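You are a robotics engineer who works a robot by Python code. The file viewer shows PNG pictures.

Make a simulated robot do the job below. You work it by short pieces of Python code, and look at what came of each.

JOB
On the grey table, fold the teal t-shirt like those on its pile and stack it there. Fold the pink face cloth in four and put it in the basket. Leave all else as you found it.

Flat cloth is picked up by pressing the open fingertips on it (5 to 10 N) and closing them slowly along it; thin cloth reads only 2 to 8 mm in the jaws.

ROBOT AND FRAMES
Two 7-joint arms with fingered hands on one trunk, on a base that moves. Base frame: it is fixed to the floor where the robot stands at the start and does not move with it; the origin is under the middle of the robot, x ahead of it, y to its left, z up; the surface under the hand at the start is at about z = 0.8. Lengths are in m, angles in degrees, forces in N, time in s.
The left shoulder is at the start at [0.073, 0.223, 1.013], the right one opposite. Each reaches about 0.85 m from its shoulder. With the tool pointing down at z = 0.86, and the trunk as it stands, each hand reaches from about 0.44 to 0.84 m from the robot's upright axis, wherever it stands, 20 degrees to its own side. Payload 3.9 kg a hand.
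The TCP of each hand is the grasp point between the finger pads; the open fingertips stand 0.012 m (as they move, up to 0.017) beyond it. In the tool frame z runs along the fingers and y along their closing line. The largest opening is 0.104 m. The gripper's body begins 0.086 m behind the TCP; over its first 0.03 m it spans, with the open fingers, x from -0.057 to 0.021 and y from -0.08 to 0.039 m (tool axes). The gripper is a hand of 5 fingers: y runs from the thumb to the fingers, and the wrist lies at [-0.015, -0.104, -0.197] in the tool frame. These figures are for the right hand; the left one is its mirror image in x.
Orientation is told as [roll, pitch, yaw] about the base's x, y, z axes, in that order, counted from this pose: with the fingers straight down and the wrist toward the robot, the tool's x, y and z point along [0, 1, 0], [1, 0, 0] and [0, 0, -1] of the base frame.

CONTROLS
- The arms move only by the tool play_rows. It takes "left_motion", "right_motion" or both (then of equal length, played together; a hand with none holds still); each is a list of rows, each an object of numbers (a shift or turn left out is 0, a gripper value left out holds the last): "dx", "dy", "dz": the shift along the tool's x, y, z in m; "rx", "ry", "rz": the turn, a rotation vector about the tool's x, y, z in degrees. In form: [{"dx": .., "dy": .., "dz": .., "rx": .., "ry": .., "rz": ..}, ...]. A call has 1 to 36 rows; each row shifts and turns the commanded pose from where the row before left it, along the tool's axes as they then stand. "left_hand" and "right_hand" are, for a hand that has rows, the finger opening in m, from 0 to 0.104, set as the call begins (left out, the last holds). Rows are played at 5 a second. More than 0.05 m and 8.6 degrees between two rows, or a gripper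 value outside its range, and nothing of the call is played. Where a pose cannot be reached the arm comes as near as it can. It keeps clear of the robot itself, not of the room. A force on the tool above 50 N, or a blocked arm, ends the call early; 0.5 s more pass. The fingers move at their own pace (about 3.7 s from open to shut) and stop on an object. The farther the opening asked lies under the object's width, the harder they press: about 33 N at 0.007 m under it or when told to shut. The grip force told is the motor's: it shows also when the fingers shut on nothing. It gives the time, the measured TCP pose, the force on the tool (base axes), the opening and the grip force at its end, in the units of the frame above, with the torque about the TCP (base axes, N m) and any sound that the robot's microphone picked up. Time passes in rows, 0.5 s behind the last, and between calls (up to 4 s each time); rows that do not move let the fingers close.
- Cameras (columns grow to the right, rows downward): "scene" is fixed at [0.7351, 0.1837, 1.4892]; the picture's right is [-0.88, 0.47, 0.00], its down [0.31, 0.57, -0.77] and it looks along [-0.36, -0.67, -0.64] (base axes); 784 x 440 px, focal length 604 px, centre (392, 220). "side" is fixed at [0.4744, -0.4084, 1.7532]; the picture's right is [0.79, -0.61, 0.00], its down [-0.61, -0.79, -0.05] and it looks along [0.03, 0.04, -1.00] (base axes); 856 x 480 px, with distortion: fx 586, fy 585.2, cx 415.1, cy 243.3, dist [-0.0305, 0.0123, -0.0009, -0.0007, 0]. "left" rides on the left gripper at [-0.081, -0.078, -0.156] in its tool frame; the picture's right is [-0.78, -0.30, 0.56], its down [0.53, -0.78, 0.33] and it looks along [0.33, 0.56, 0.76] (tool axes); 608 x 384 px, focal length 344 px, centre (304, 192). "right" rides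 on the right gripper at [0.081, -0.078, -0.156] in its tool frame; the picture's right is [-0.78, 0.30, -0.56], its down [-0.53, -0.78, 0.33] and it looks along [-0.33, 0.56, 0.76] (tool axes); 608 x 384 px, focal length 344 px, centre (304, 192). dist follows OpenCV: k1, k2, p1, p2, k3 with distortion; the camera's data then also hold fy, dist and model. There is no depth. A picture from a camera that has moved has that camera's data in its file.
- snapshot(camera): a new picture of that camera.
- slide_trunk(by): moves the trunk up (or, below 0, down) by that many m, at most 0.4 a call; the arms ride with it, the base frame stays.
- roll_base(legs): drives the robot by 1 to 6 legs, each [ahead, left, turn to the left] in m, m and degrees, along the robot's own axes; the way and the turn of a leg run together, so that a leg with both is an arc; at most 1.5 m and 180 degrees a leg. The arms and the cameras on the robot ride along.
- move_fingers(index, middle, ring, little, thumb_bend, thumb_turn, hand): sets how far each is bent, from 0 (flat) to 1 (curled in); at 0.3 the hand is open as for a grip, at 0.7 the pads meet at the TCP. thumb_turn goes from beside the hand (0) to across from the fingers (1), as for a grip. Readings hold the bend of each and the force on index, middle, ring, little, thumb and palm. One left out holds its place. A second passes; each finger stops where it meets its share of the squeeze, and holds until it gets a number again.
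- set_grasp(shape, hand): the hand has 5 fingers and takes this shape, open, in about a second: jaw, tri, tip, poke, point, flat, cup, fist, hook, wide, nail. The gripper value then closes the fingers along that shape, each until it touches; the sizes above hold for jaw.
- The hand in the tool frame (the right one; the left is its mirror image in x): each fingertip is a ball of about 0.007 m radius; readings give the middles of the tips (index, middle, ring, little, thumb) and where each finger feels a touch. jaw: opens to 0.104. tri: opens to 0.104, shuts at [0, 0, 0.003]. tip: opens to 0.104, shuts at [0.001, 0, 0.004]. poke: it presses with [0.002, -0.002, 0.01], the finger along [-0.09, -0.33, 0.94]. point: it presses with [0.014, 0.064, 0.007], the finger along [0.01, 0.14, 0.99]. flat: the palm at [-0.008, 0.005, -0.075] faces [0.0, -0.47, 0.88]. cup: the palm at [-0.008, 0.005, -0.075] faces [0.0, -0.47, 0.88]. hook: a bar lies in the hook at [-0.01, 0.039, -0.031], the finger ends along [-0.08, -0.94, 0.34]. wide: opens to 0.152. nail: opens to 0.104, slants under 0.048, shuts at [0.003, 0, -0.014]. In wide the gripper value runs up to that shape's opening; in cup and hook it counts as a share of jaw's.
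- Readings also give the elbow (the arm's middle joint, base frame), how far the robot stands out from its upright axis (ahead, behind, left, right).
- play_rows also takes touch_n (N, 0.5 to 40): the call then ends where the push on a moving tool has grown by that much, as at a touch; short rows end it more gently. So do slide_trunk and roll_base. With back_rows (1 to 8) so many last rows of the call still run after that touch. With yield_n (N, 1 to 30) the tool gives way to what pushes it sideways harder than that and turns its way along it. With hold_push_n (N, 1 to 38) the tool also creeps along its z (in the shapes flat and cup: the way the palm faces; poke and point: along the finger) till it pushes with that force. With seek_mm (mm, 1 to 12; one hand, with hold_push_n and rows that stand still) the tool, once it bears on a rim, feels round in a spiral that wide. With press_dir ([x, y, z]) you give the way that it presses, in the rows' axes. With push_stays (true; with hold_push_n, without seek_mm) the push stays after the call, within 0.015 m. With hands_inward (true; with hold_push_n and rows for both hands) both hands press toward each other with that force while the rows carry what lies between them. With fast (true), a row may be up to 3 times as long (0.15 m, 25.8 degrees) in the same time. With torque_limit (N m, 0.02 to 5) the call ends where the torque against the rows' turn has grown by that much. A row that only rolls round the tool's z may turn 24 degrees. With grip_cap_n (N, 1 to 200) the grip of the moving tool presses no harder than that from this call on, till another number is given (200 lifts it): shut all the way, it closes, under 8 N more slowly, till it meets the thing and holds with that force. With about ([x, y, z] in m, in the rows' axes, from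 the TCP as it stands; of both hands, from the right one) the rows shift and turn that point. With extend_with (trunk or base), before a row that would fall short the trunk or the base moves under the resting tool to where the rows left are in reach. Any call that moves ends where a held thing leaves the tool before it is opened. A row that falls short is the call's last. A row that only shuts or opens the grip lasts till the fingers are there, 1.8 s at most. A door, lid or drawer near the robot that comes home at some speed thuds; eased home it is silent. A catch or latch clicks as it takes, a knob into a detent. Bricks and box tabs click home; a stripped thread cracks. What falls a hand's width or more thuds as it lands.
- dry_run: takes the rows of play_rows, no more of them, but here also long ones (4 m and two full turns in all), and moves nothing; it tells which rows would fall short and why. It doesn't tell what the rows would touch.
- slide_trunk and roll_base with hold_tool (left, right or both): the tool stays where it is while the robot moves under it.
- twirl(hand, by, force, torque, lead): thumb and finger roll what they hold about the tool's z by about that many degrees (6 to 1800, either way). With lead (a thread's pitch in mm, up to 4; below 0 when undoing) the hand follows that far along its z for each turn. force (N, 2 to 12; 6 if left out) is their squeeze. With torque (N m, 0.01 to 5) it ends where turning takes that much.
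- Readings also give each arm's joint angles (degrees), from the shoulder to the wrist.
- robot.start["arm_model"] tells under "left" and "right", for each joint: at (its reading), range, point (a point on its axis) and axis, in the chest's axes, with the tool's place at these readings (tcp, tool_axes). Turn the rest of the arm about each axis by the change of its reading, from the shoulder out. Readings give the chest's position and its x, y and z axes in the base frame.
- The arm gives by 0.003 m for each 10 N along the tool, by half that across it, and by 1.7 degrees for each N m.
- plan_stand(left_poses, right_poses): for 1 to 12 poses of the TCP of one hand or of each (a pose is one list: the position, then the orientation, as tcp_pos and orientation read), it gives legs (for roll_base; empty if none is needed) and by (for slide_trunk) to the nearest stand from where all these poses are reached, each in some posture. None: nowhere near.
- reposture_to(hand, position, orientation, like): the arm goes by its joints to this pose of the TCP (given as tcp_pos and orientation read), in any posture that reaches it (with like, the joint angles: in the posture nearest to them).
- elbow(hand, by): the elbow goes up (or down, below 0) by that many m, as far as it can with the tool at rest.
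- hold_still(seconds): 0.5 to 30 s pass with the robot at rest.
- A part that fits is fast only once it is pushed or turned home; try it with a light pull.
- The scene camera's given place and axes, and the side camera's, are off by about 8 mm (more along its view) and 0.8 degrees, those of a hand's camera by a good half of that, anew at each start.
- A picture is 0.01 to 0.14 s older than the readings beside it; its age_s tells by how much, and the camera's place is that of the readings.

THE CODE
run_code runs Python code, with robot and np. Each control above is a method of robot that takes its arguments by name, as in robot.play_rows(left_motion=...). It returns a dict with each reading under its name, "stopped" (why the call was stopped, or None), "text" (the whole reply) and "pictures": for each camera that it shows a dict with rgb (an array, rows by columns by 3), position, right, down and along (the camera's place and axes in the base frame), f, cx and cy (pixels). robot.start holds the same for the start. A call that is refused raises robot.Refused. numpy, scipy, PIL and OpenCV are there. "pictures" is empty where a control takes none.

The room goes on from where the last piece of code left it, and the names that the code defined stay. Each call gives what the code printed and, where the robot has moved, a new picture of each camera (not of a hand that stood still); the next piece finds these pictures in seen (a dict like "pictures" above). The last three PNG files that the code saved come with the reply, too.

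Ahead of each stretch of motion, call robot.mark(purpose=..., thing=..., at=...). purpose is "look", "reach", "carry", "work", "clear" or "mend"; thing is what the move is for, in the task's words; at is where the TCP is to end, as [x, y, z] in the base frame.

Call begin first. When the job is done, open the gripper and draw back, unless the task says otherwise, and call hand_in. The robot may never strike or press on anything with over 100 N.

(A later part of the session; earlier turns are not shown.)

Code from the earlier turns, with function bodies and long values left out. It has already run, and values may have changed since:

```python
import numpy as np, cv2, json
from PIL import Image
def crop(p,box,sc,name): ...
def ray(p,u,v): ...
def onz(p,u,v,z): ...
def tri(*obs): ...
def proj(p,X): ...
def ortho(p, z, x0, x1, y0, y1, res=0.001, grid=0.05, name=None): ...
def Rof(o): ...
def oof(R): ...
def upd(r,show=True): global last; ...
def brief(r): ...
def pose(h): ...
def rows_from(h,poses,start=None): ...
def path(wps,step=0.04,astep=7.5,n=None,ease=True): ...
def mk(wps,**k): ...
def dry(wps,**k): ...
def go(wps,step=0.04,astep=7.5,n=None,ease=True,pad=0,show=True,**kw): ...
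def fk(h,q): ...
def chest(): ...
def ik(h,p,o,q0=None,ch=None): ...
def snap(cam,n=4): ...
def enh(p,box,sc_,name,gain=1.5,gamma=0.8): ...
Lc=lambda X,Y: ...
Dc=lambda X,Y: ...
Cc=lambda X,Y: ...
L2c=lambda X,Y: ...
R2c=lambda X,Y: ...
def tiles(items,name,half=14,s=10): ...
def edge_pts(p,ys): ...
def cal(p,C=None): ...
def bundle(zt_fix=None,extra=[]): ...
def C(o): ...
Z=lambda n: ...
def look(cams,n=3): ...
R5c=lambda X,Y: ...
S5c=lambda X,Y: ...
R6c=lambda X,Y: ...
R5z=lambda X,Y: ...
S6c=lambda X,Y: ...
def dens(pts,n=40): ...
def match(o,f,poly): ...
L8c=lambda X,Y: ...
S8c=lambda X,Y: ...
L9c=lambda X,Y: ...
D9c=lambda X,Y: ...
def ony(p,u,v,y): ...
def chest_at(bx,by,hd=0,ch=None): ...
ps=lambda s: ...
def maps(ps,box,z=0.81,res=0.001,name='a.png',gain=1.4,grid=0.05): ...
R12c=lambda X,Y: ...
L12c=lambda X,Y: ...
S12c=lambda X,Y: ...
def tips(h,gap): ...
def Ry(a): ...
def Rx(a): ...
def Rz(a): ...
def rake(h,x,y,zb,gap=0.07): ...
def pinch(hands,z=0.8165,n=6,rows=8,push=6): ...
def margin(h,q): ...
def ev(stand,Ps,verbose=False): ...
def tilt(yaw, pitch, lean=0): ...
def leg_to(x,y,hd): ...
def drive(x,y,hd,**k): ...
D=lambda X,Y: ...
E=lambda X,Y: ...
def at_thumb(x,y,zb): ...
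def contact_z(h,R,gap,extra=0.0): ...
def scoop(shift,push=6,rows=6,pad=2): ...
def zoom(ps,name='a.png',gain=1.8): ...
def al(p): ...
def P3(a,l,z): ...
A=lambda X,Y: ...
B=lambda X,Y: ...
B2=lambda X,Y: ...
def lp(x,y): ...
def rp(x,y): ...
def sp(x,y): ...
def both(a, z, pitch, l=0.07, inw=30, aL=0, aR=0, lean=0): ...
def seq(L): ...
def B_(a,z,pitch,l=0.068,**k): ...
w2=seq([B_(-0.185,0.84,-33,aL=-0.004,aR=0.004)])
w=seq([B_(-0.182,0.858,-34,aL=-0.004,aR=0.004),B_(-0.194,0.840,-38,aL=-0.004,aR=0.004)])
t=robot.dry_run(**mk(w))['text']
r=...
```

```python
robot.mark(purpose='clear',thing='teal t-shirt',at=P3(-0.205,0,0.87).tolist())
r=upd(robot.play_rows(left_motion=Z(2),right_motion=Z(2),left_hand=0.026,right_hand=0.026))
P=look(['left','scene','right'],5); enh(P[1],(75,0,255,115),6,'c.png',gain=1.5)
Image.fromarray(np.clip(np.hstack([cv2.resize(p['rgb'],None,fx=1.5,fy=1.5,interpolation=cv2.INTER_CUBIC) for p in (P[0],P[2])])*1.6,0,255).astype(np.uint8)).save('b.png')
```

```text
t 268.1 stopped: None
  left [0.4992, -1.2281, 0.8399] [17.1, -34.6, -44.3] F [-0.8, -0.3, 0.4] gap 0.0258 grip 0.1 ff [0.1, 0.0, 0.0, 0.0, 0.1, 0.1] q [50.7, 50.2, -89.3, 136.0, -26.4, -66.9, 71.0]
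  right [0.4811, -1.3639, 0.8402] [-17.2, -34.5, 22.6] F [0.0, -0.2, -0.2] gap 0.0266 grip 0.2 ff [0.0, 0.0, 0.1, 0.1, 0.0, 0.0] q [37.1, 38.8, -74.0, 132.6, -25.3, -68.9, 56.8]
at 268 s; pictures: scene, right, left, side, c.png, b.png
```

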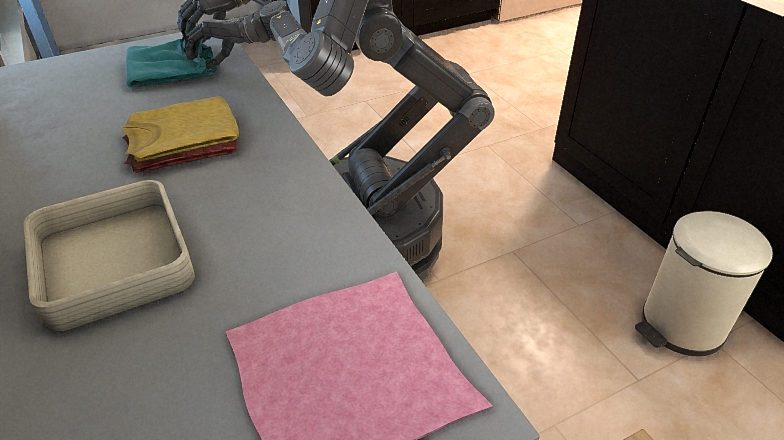

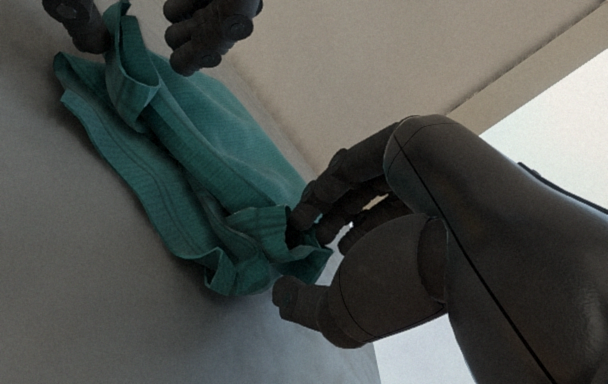

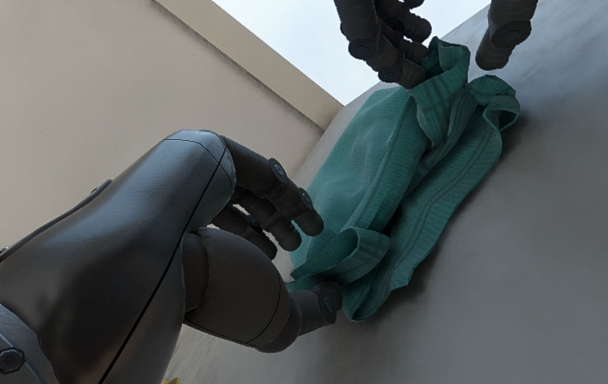

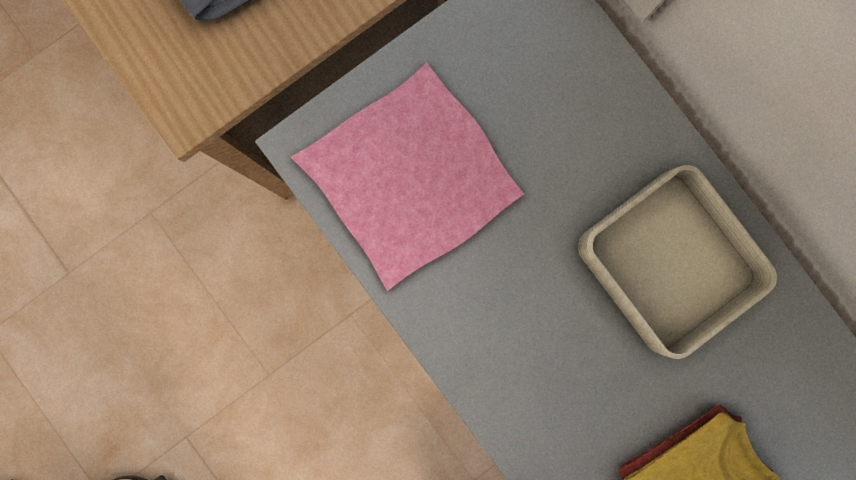

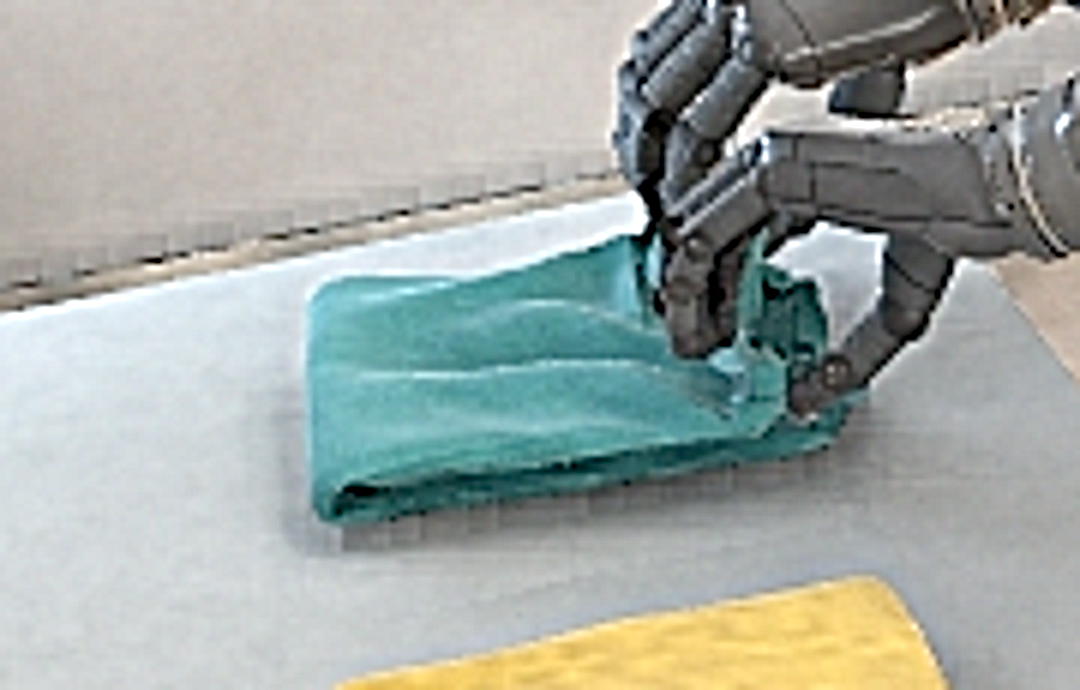

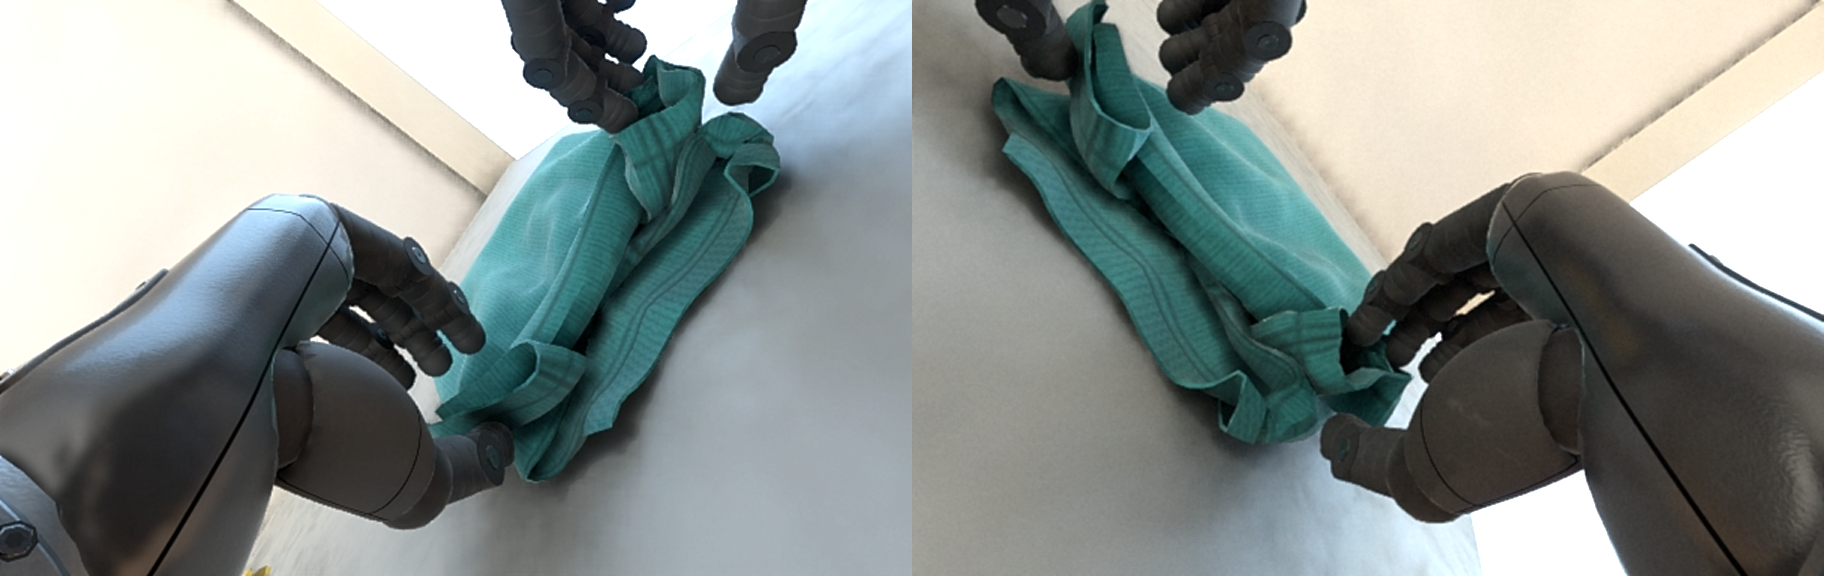

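```python
w=seq([B_(-0.202,0.853,-28,aL=-0.004,aR=0.004),B_(-0.205,0.866,-12,aL=-0.003,aR=0.003,l=0.066),B_(-0.204,0.866,0,aL=-0.002,aR=0.002,l=0.064)])
t=robot.dry_run(**mk(w))['text']; print(t[:200])
if t.startswith('every'):
    robot.mark(purpose='reach',thing='teal t-shirt',at=P3(-0.203,0,0.82).tolist())
    r=go(w[ 'left'][:0] or {h:w[h][:1] for h in w},step=0.015,astep=6,show=False)
    r=go({h:w[h][1:] for h in w},step=0.015,astep=6,left_hand=0.056,right_hand=0.056)
    P=look(['left','scene','right'],5); enh(P[1],(75,0,255,115),6,'c.png',gain=1.5)
    Image.fromarray(np.clip(np.hstack([cv2.resize(p['rgb'],None,fx=1.5,fy=1.5,interpolation=cv2.INTER_CUBIC) for p in (P[0],P[2])])*1.6,0,255).astype(np.uint8)).save('b.png')
    maps([P[0],P[2]],(0.40,0.72,-1.45,-1.17),z=0.81,res=0.0004,name='a.png',gain=1.6,grid=0.02)
```

```text
every row is in reach
left fingertips at the last pose, as now bent (base frame): [[0.502, -1.248, 0.862], [0.513, -1.235, 0.862], [0.523, -1.221, 0.865], [0.534, -1.21, 0.876], [0.474, -1.218, 0.862]
t 270.5 stopped: None
  left [0.4903, -1.2316, 0.8667] [-2.8, -1.3, -38.3] F [0.3, -0.5, -0.2] gap 0.0543 grip 0.1 ff [0.1, 0.0, 0.1, 0.0, 0.1, 0.0] q [73.1, 47.5, -79.4, 130.5, 45.3, -70.5, 57.7]
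  right [0.47, -1.3578, 0.8671] [2.8, -1.1, 15.8] F [0.2, 0.0, -0.2] gap 0.0538 grip 0.1 ff [0.0, 0.0, 0.1, 0.1, 0.0, 0.0] q [53.9, 32.7, -58.5, 127.8, 37.1, -88.0, 49.2]
at 271 s; pictures: scene, right, left, side, c.png, b.png, a.png
```

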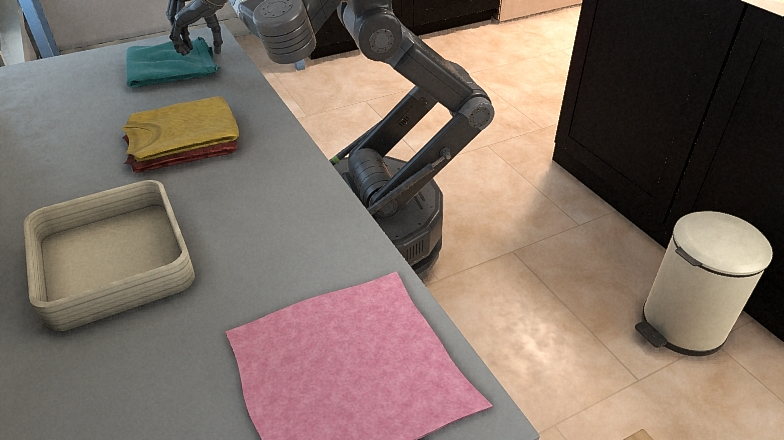

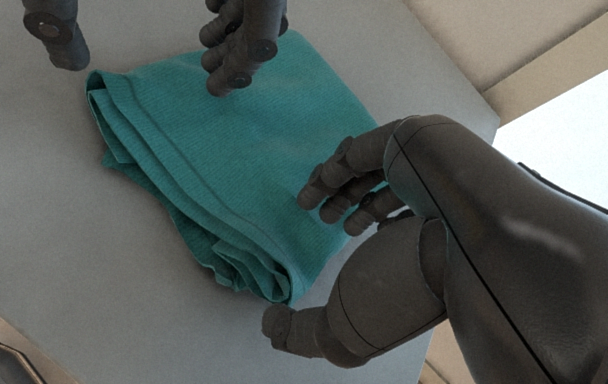

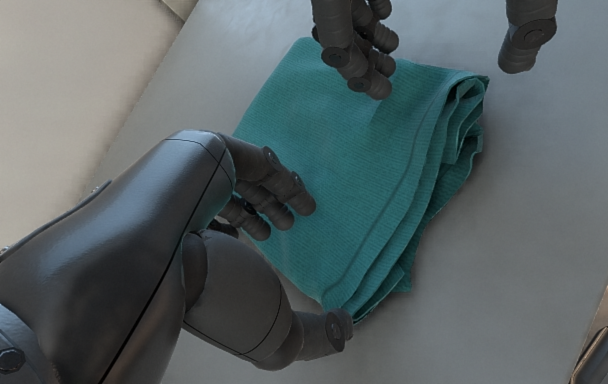

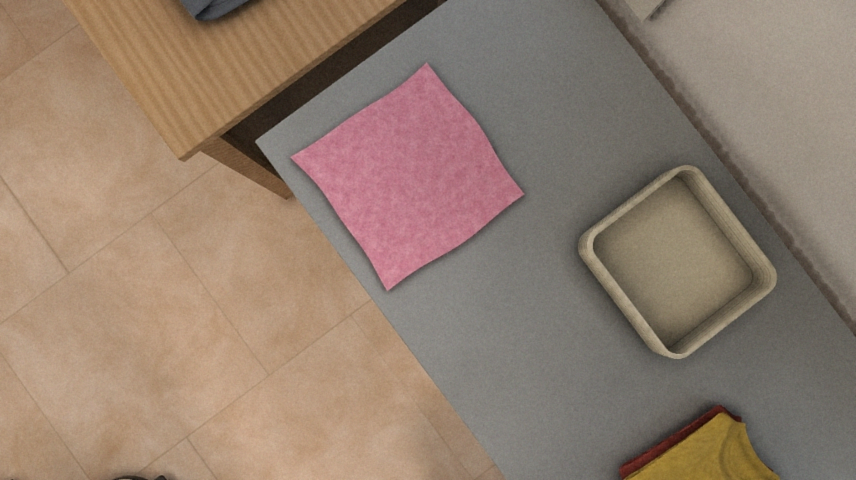

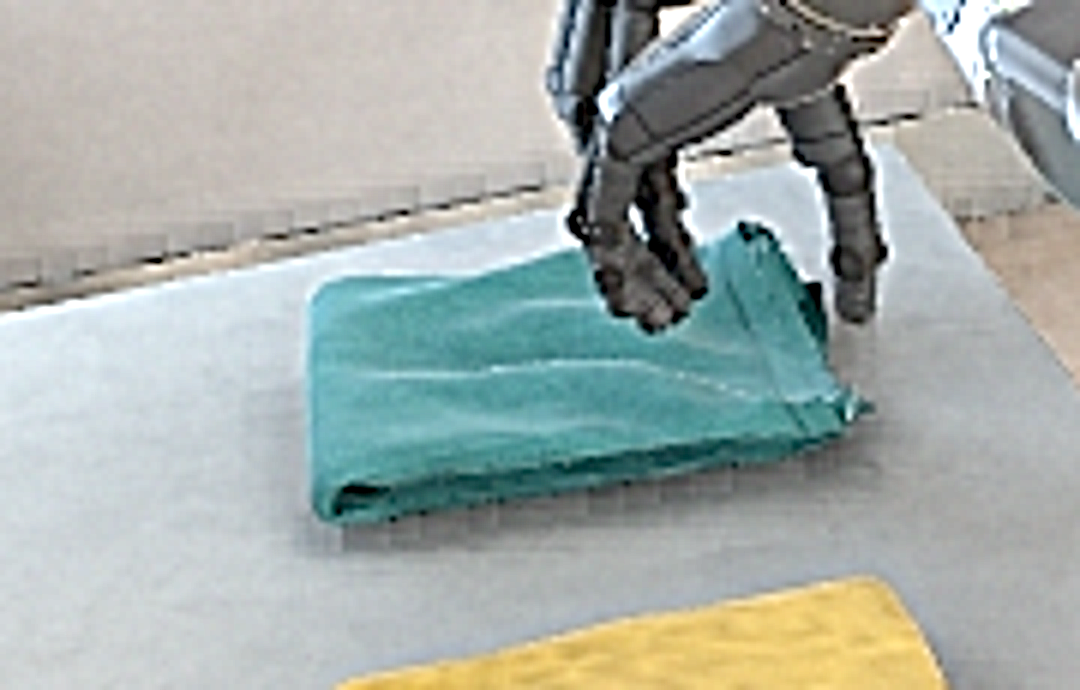

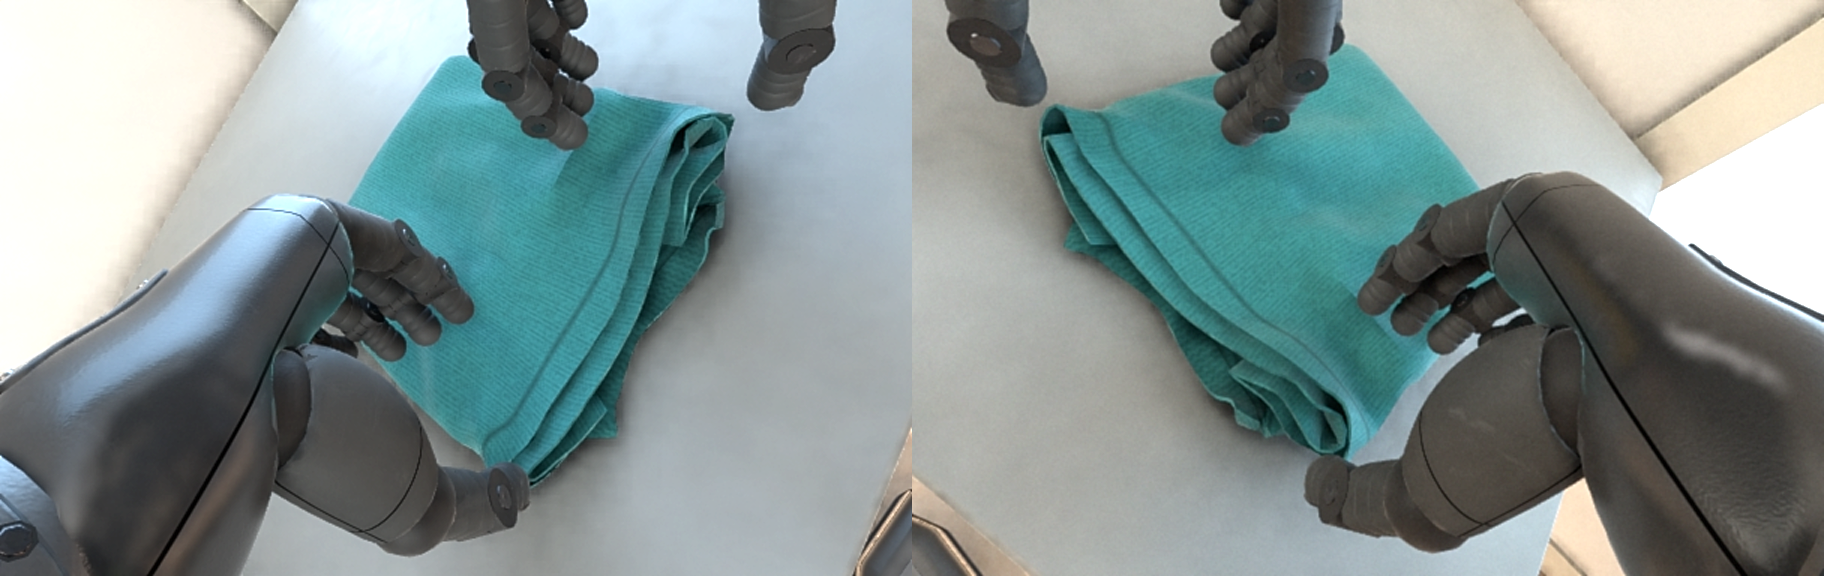

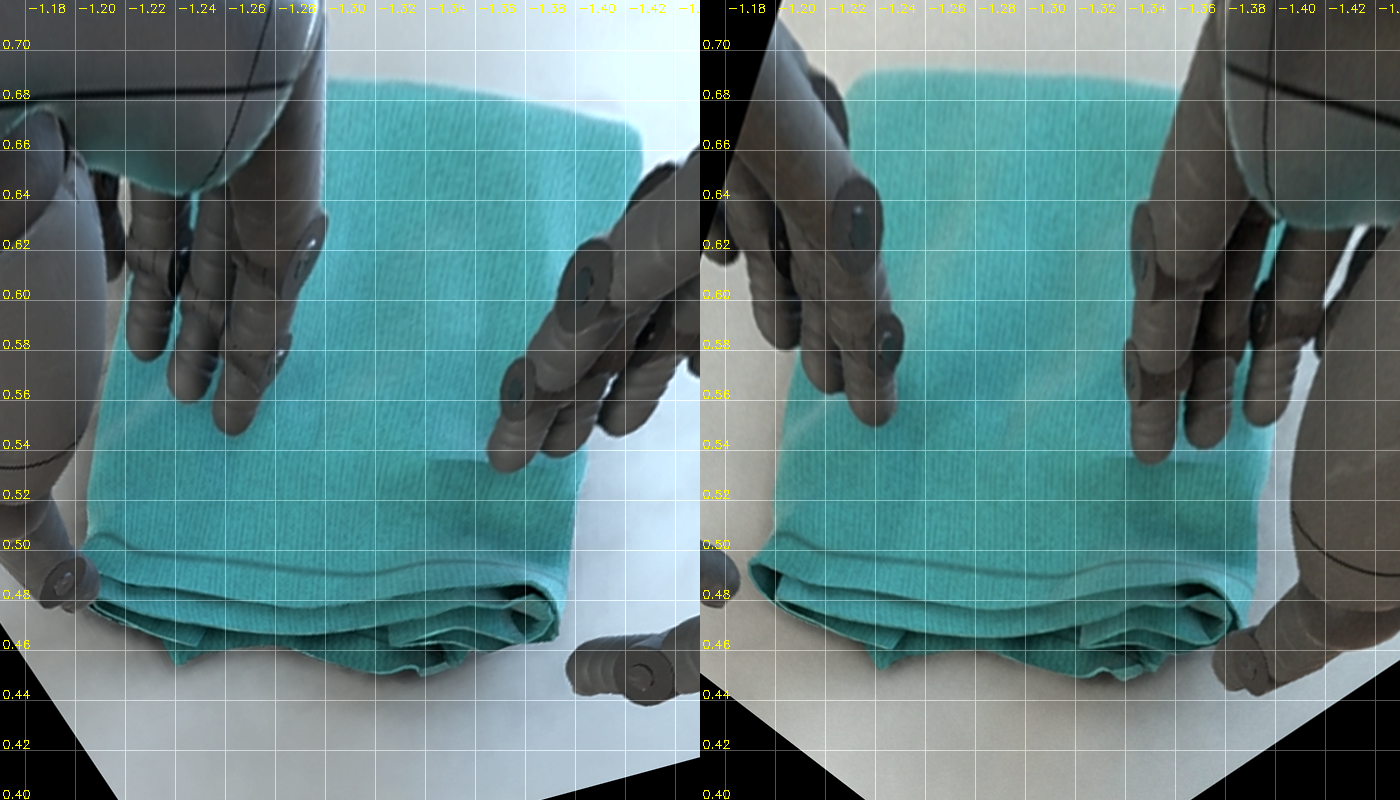

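```python
def oriB(h,pitch,inw,lean,yaw):
    s_=-1 if h=='left' else 1
    return Rz(yaw)@Ry(pitch)@Rx(lean*s_)@Rz(inw*s_)@Rof((0,0,0))
G={'left':(0.484,-1.2275),'right':(0.470,-1.352)}
for inw,lean in [(27,4),(29,4),(31,4),(32,5)]:
    w={h:[(np.r_[G[h],0.848],oriB(h,-4,inw,lean,-7)),(np.r_[G[h],0.821],oriB(h,-4,inw,lean,-7))] for h in G}
    t=robot.dry_run(**mk(w))['text']; print(inw,lean,t[:100])
    if t.startswith('every'): break
for h in G: print((tips(h,0.046)@w[h][-1][1].T+w[h][-1][0]).round(4))
if t.startswith('every'):
    r=go(w,step=0.012,left_hand=0.046,right_hand=0.046,show=False)
    r=upd(robot.play_rows(left_motion=Z(4),right_motion=Z(4),hold_push_n=7))
    print(r['left_fingertips'],r['right_fingertips'])
    P=look(['left','right'],4)
    Image.fromarray(np.clip(np.hstack([cv2.resize(p['rgb'],None,fx=1.5,fy=1.5,interpolation=cv2.INTER_CUBIC) for p in P])*1.6,0,255).astype(np.uint8)).save('b.png')
    for h in G: p,R=pose(h); print((np.array(r[h+'_fingertips'])@R.T+p).round(4))
```

```text
27 4 every row is in reach
left fingertips at the last pose, as now bent (base frame): [[0.509, -1.252, 0
[[ 0.5054 -1.2497  0.82  ]
 [ 0.5151 -1.2356  0.8195]
 [ 0.5247 -1.2225  0.8231]
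 [ 0.5347 -1.2094  0.8347]
 [ 0.4594 -1.211   0.8152]]
[[ 0.4962 -1.3356  0.82  ]
 [ 0.5021 -1.3516  0.8195]
 [ 0.5083 -1.3667  0.8231]
 [ 0.5148 -1.3818  0.8347]
 [ 0.4422 -1.3621  0.8152]]
t 273.2 stopped: None
  left [0.4839, -1.228, 0.8157] [-1.7, -5.8, -33.8] F [0.0, 0.3, 4.5] gap 0.0468 grip 0.0 ff [0.0, 0.1, 0.1, 0.0, 0.0, 0.1] q [64.3, 47.8, -84.1, 131.5, 26.0, -68.8, 66.5]
  right [0.4705, -1.3515, 0.8161] [1.4, -5.8, 20.0] F [-0.7, -1.4, 4.1] gap 0.0465 grip 0.0 ff [0.0, 0.0, 0.1, 0.0, 0.0, 0.1] q [47.3, 35.5, -63.6, 126.2, 26.7, -75.4, 46.2]
[[-0.0061, 0.0299, 0.0039], [0.0118, 0.0297, 0.003], [0.0282, 0.0311, 0.0012], [0.043, 0.0332, -0.0123], [-0.0006, -0.0313, 0.0026]] [[0.0056, 0.0295, 0.003], [-0.0108, 0.0304, 0.0035], [-0.0278, 0.0313, 0.0005], [-0.0429, 0.0327, -0.0118], [-0.0003, -0.0315, 0.0024]]
[[ 0.5055 -1.2499  0.815 ]
 [ 0.5152 -1.2349  0.8154]
 [ 0.5254 -1.2219  0.8168]
 [ 0.5345 -1.2097  0.83  ]
 [ 0.4579 -1.2114  0.81  ]]
[[ 0.4964 -1.336   0.8162]
 [ 0.5029 -1.3511  0.8154]
 [ 0.5094 -1.3669  0.8181]
 [ 0.5148 -1.3813  0.8301]
 [ 0.4414 -1.3624  0.8105]]
at 273 s; pictures: scene, right, left, side, b.png
```

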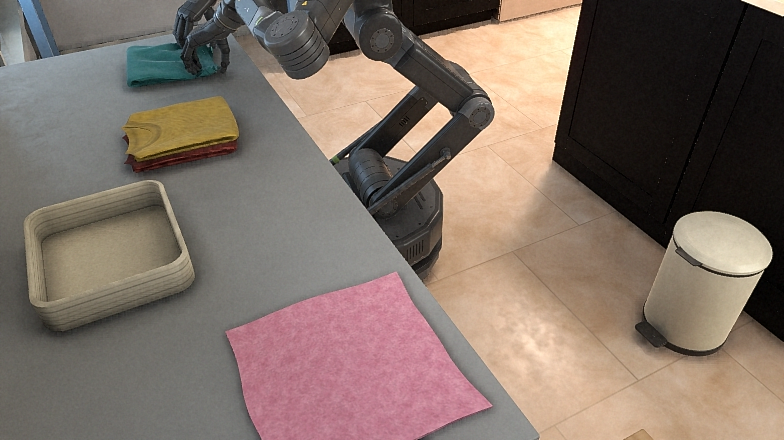

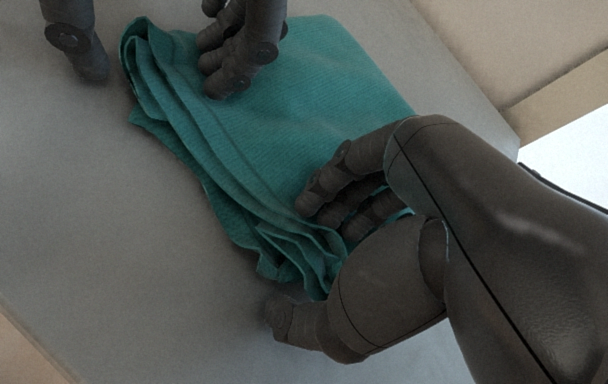

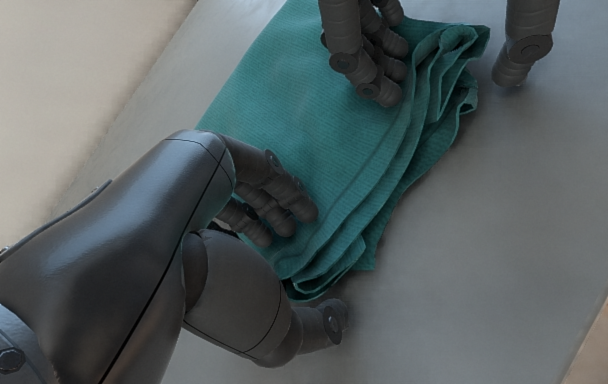

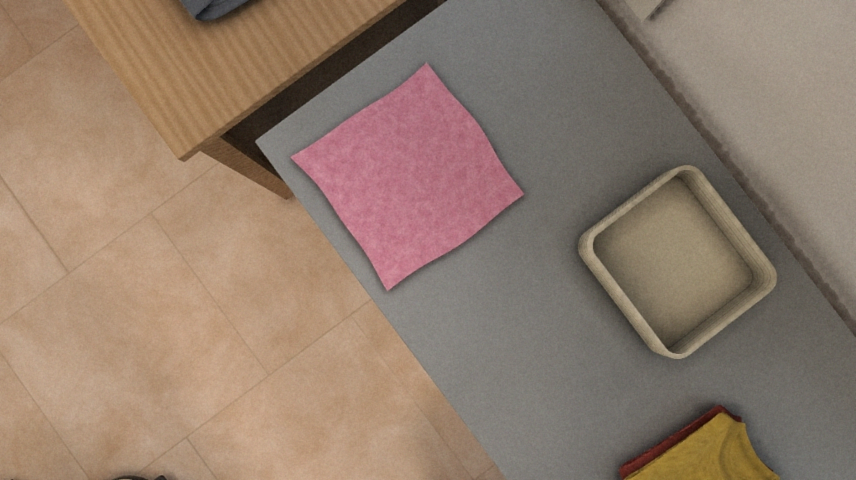

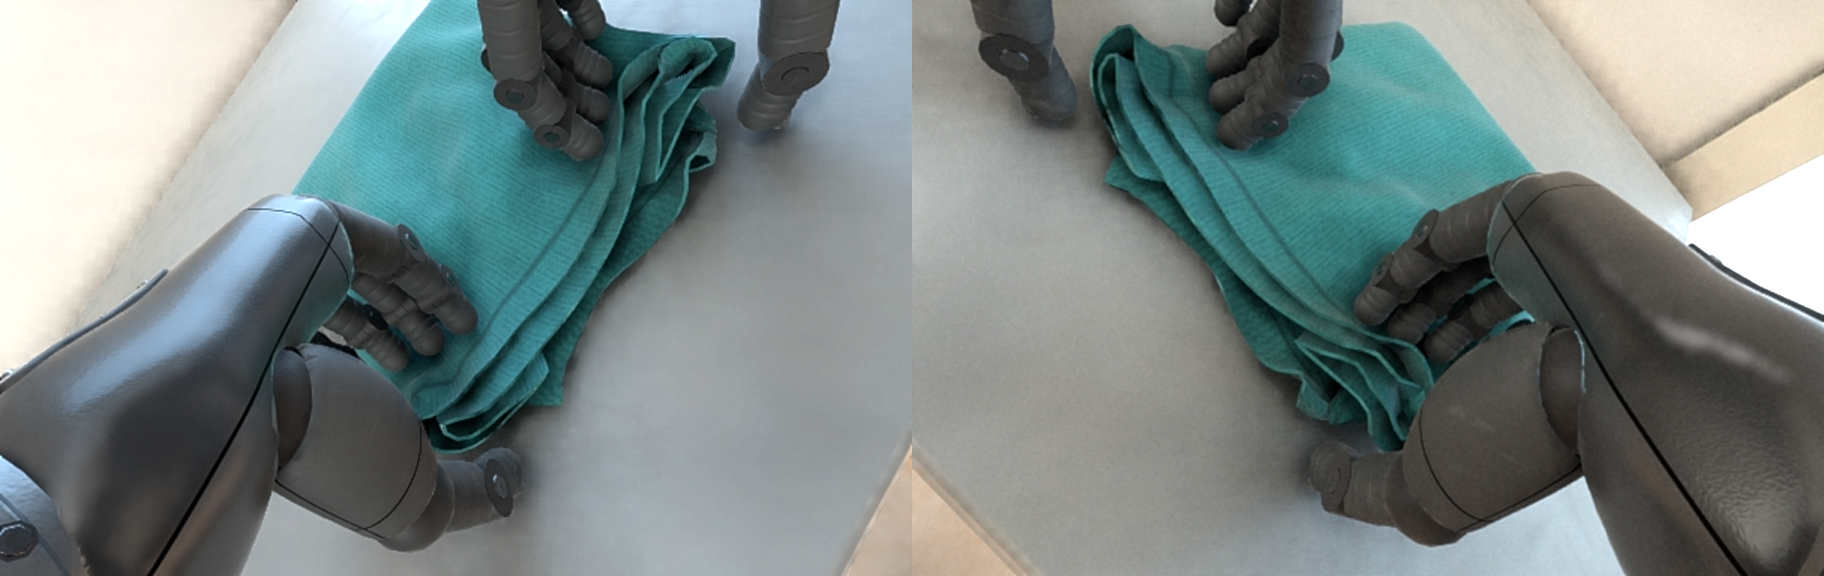

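```python
r=upd(robot.play_rows(left_motion=Z(8),right_motion=Z(8),left_hand=0.0,right_hand=0.0,hold_push_n=6)); print(r['left_fingertips'],r['right_fingertips'])
P=look(['left','right','scene'],4); enh(P[2],(75,0,255,115),6,'c.png',gain=1.5)
Image.fromarray(np.clip(np.hstack([cv2.resize(p['rgb'],None,fx=1.5,fy=1.5,interpolation=cv2.INTER_CUBIC) for p in P[:2]])*1.6,0,255).astype(np.uint8)).save('b.png')
```

```text
t 277.5 stopped: None
  left [0.4837, -1.2287, 0.8178] [-1.9, -5.9, -33.9] F [1.5, -1.1, 7.0] gap 0.0 grip 32.7 ff [0.0, 0.0, 0.0, 0.0, 0.0, 0.0] q [64.3, 47.8, -83.8, 131.6, 26.4, -68.8, 66.3]
  right [0.4709, -1.3502, 0.8175] [1.6, -5.9, 20.1] F [0.2, 1.5, 5.7] gap 0.0 grip 33.4 ff [0.1, 0.1, 0.1, 0.0, 0.0, 0.0] q [47.4, 35.3, -63.5, 126.2, 26.8, -75.4, 46.1]
[[-0.0069, 0.0075, 0.0055], [0.0108, 0.0083, 0.0025], [0.0281, 0.0005, 0.0], [0.0416, 0.0031, -0.0122], [-0.0012, -0.0067, 0.0046]] [[0.0061, 0.0112, 0.0036], [-0.0118, 0.01, 0.0028], [-0.0284, 0.004, 0.0008], [-0.0427, 0.0058, -0.0124], [0.0009, -0.0071, 0.0027]]
at 278 s; pictures: scene, right, left, side, c.png, b.png
```

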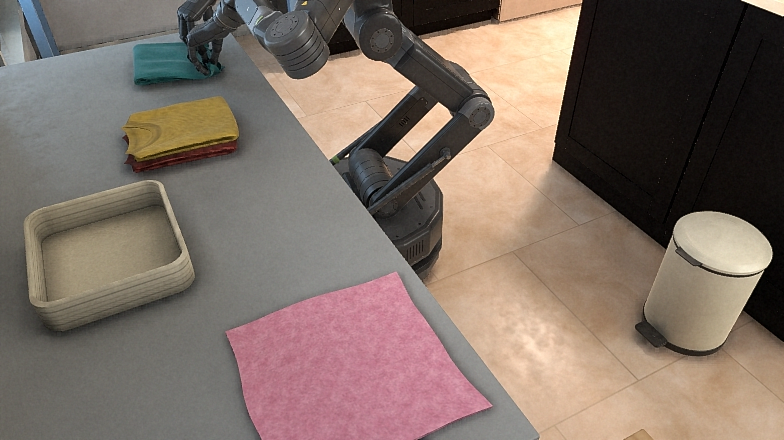

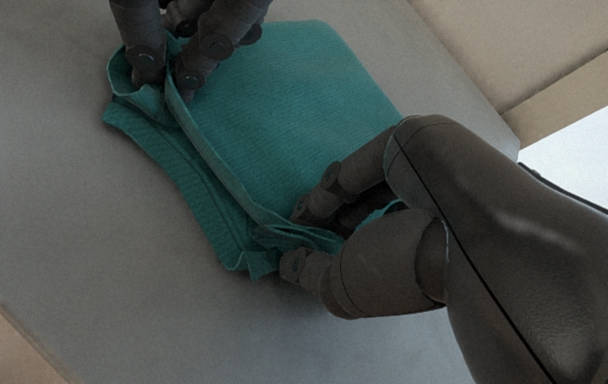

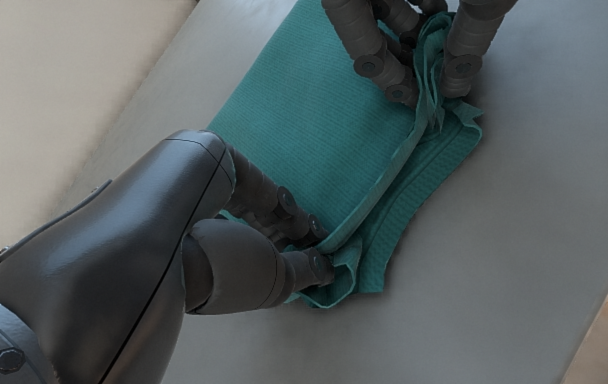

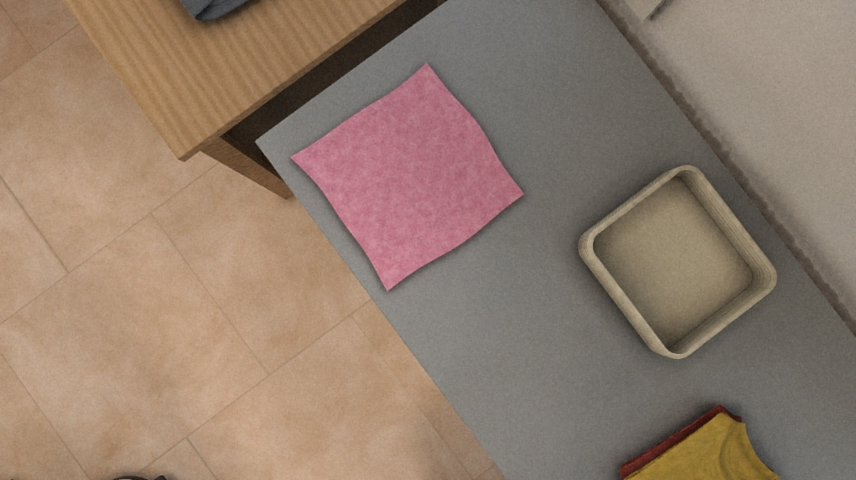

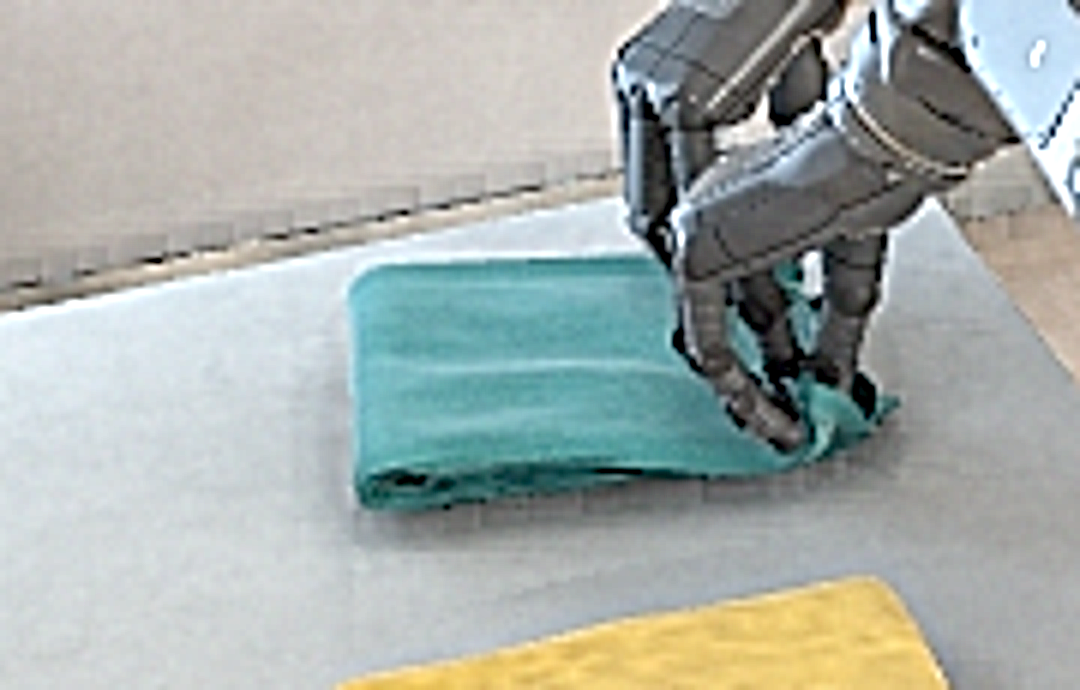

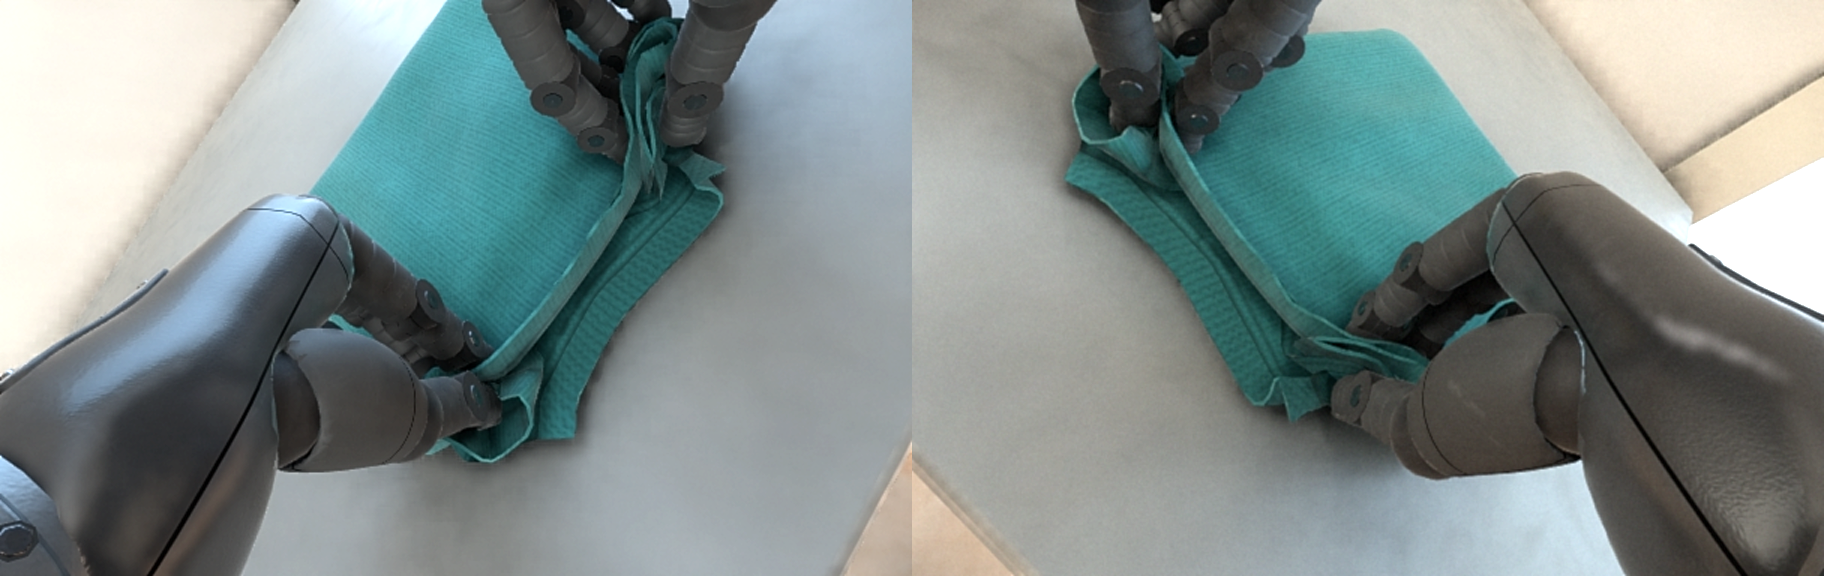

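```python
robot.mark(purpose='carry',thing='teal t-shirt',at=[0.48,-1.29,0.838])
w={h:[(pose(h)[0]+[0.002,0,0.02],pose(h)[1])] for h in G}
r=go(w,step=0.008); print(r['left_fingertips'],r['right_fingertips'])
P=look(['left','right','scene'],4); enh(P[2],(75,0,255,115),6,'c.png',gain=1.5)
enh(P[0],(250,0,520,350),3,'a.png',gain=1.8); enh(P[1],(88,0,358,350),3,'b.png',gain=1.8)
```

```text
t 278.5 stopped: None
  left [0.4855, -1.2278, 0.8343] [-1.9, -5.4, -33.9] F [-0.1, -1.7, -0.2] gap 0.0 grip 32.6 ff [0.1, 0.0, 0.1, 0.0, 0.1, 0.1] q [66.4, 48.0, -82.3, 132.7, 30.1, -70.6, 65.5]
  right [0.4722, -1.3514, 0.8339] [1.6, -5.6, 20.1] F [0.0, 1.0, -0.1] gap 0.0 grip 33.4 ff [0.0, 0.0, 0.1, 0.0, 0.0, 0.0] q [49.2, 35.0, -62.2, 127.2, 29.5, -77.9, 45.9]
[[-0.0069, 0.0075, 0.0055], [0.0114, 0.007, 0.0028], [0.0281, 0.0005, 0.0], [0.0416, 0.0031, -0.0122], [-0.0012, -0.0067, 0.0046]] [[0.0061, 0.0112, 0.0036], [-0.0118, 0.01, 0.0028], [-0.0284, 0.004, 0.0008], [-0.0427, 0.0058, -0.0124], [0.0011, -0.006, 0.0029]]
at 279 s; pictures: scene, right, left, side, c.png, a.png, b.png
```

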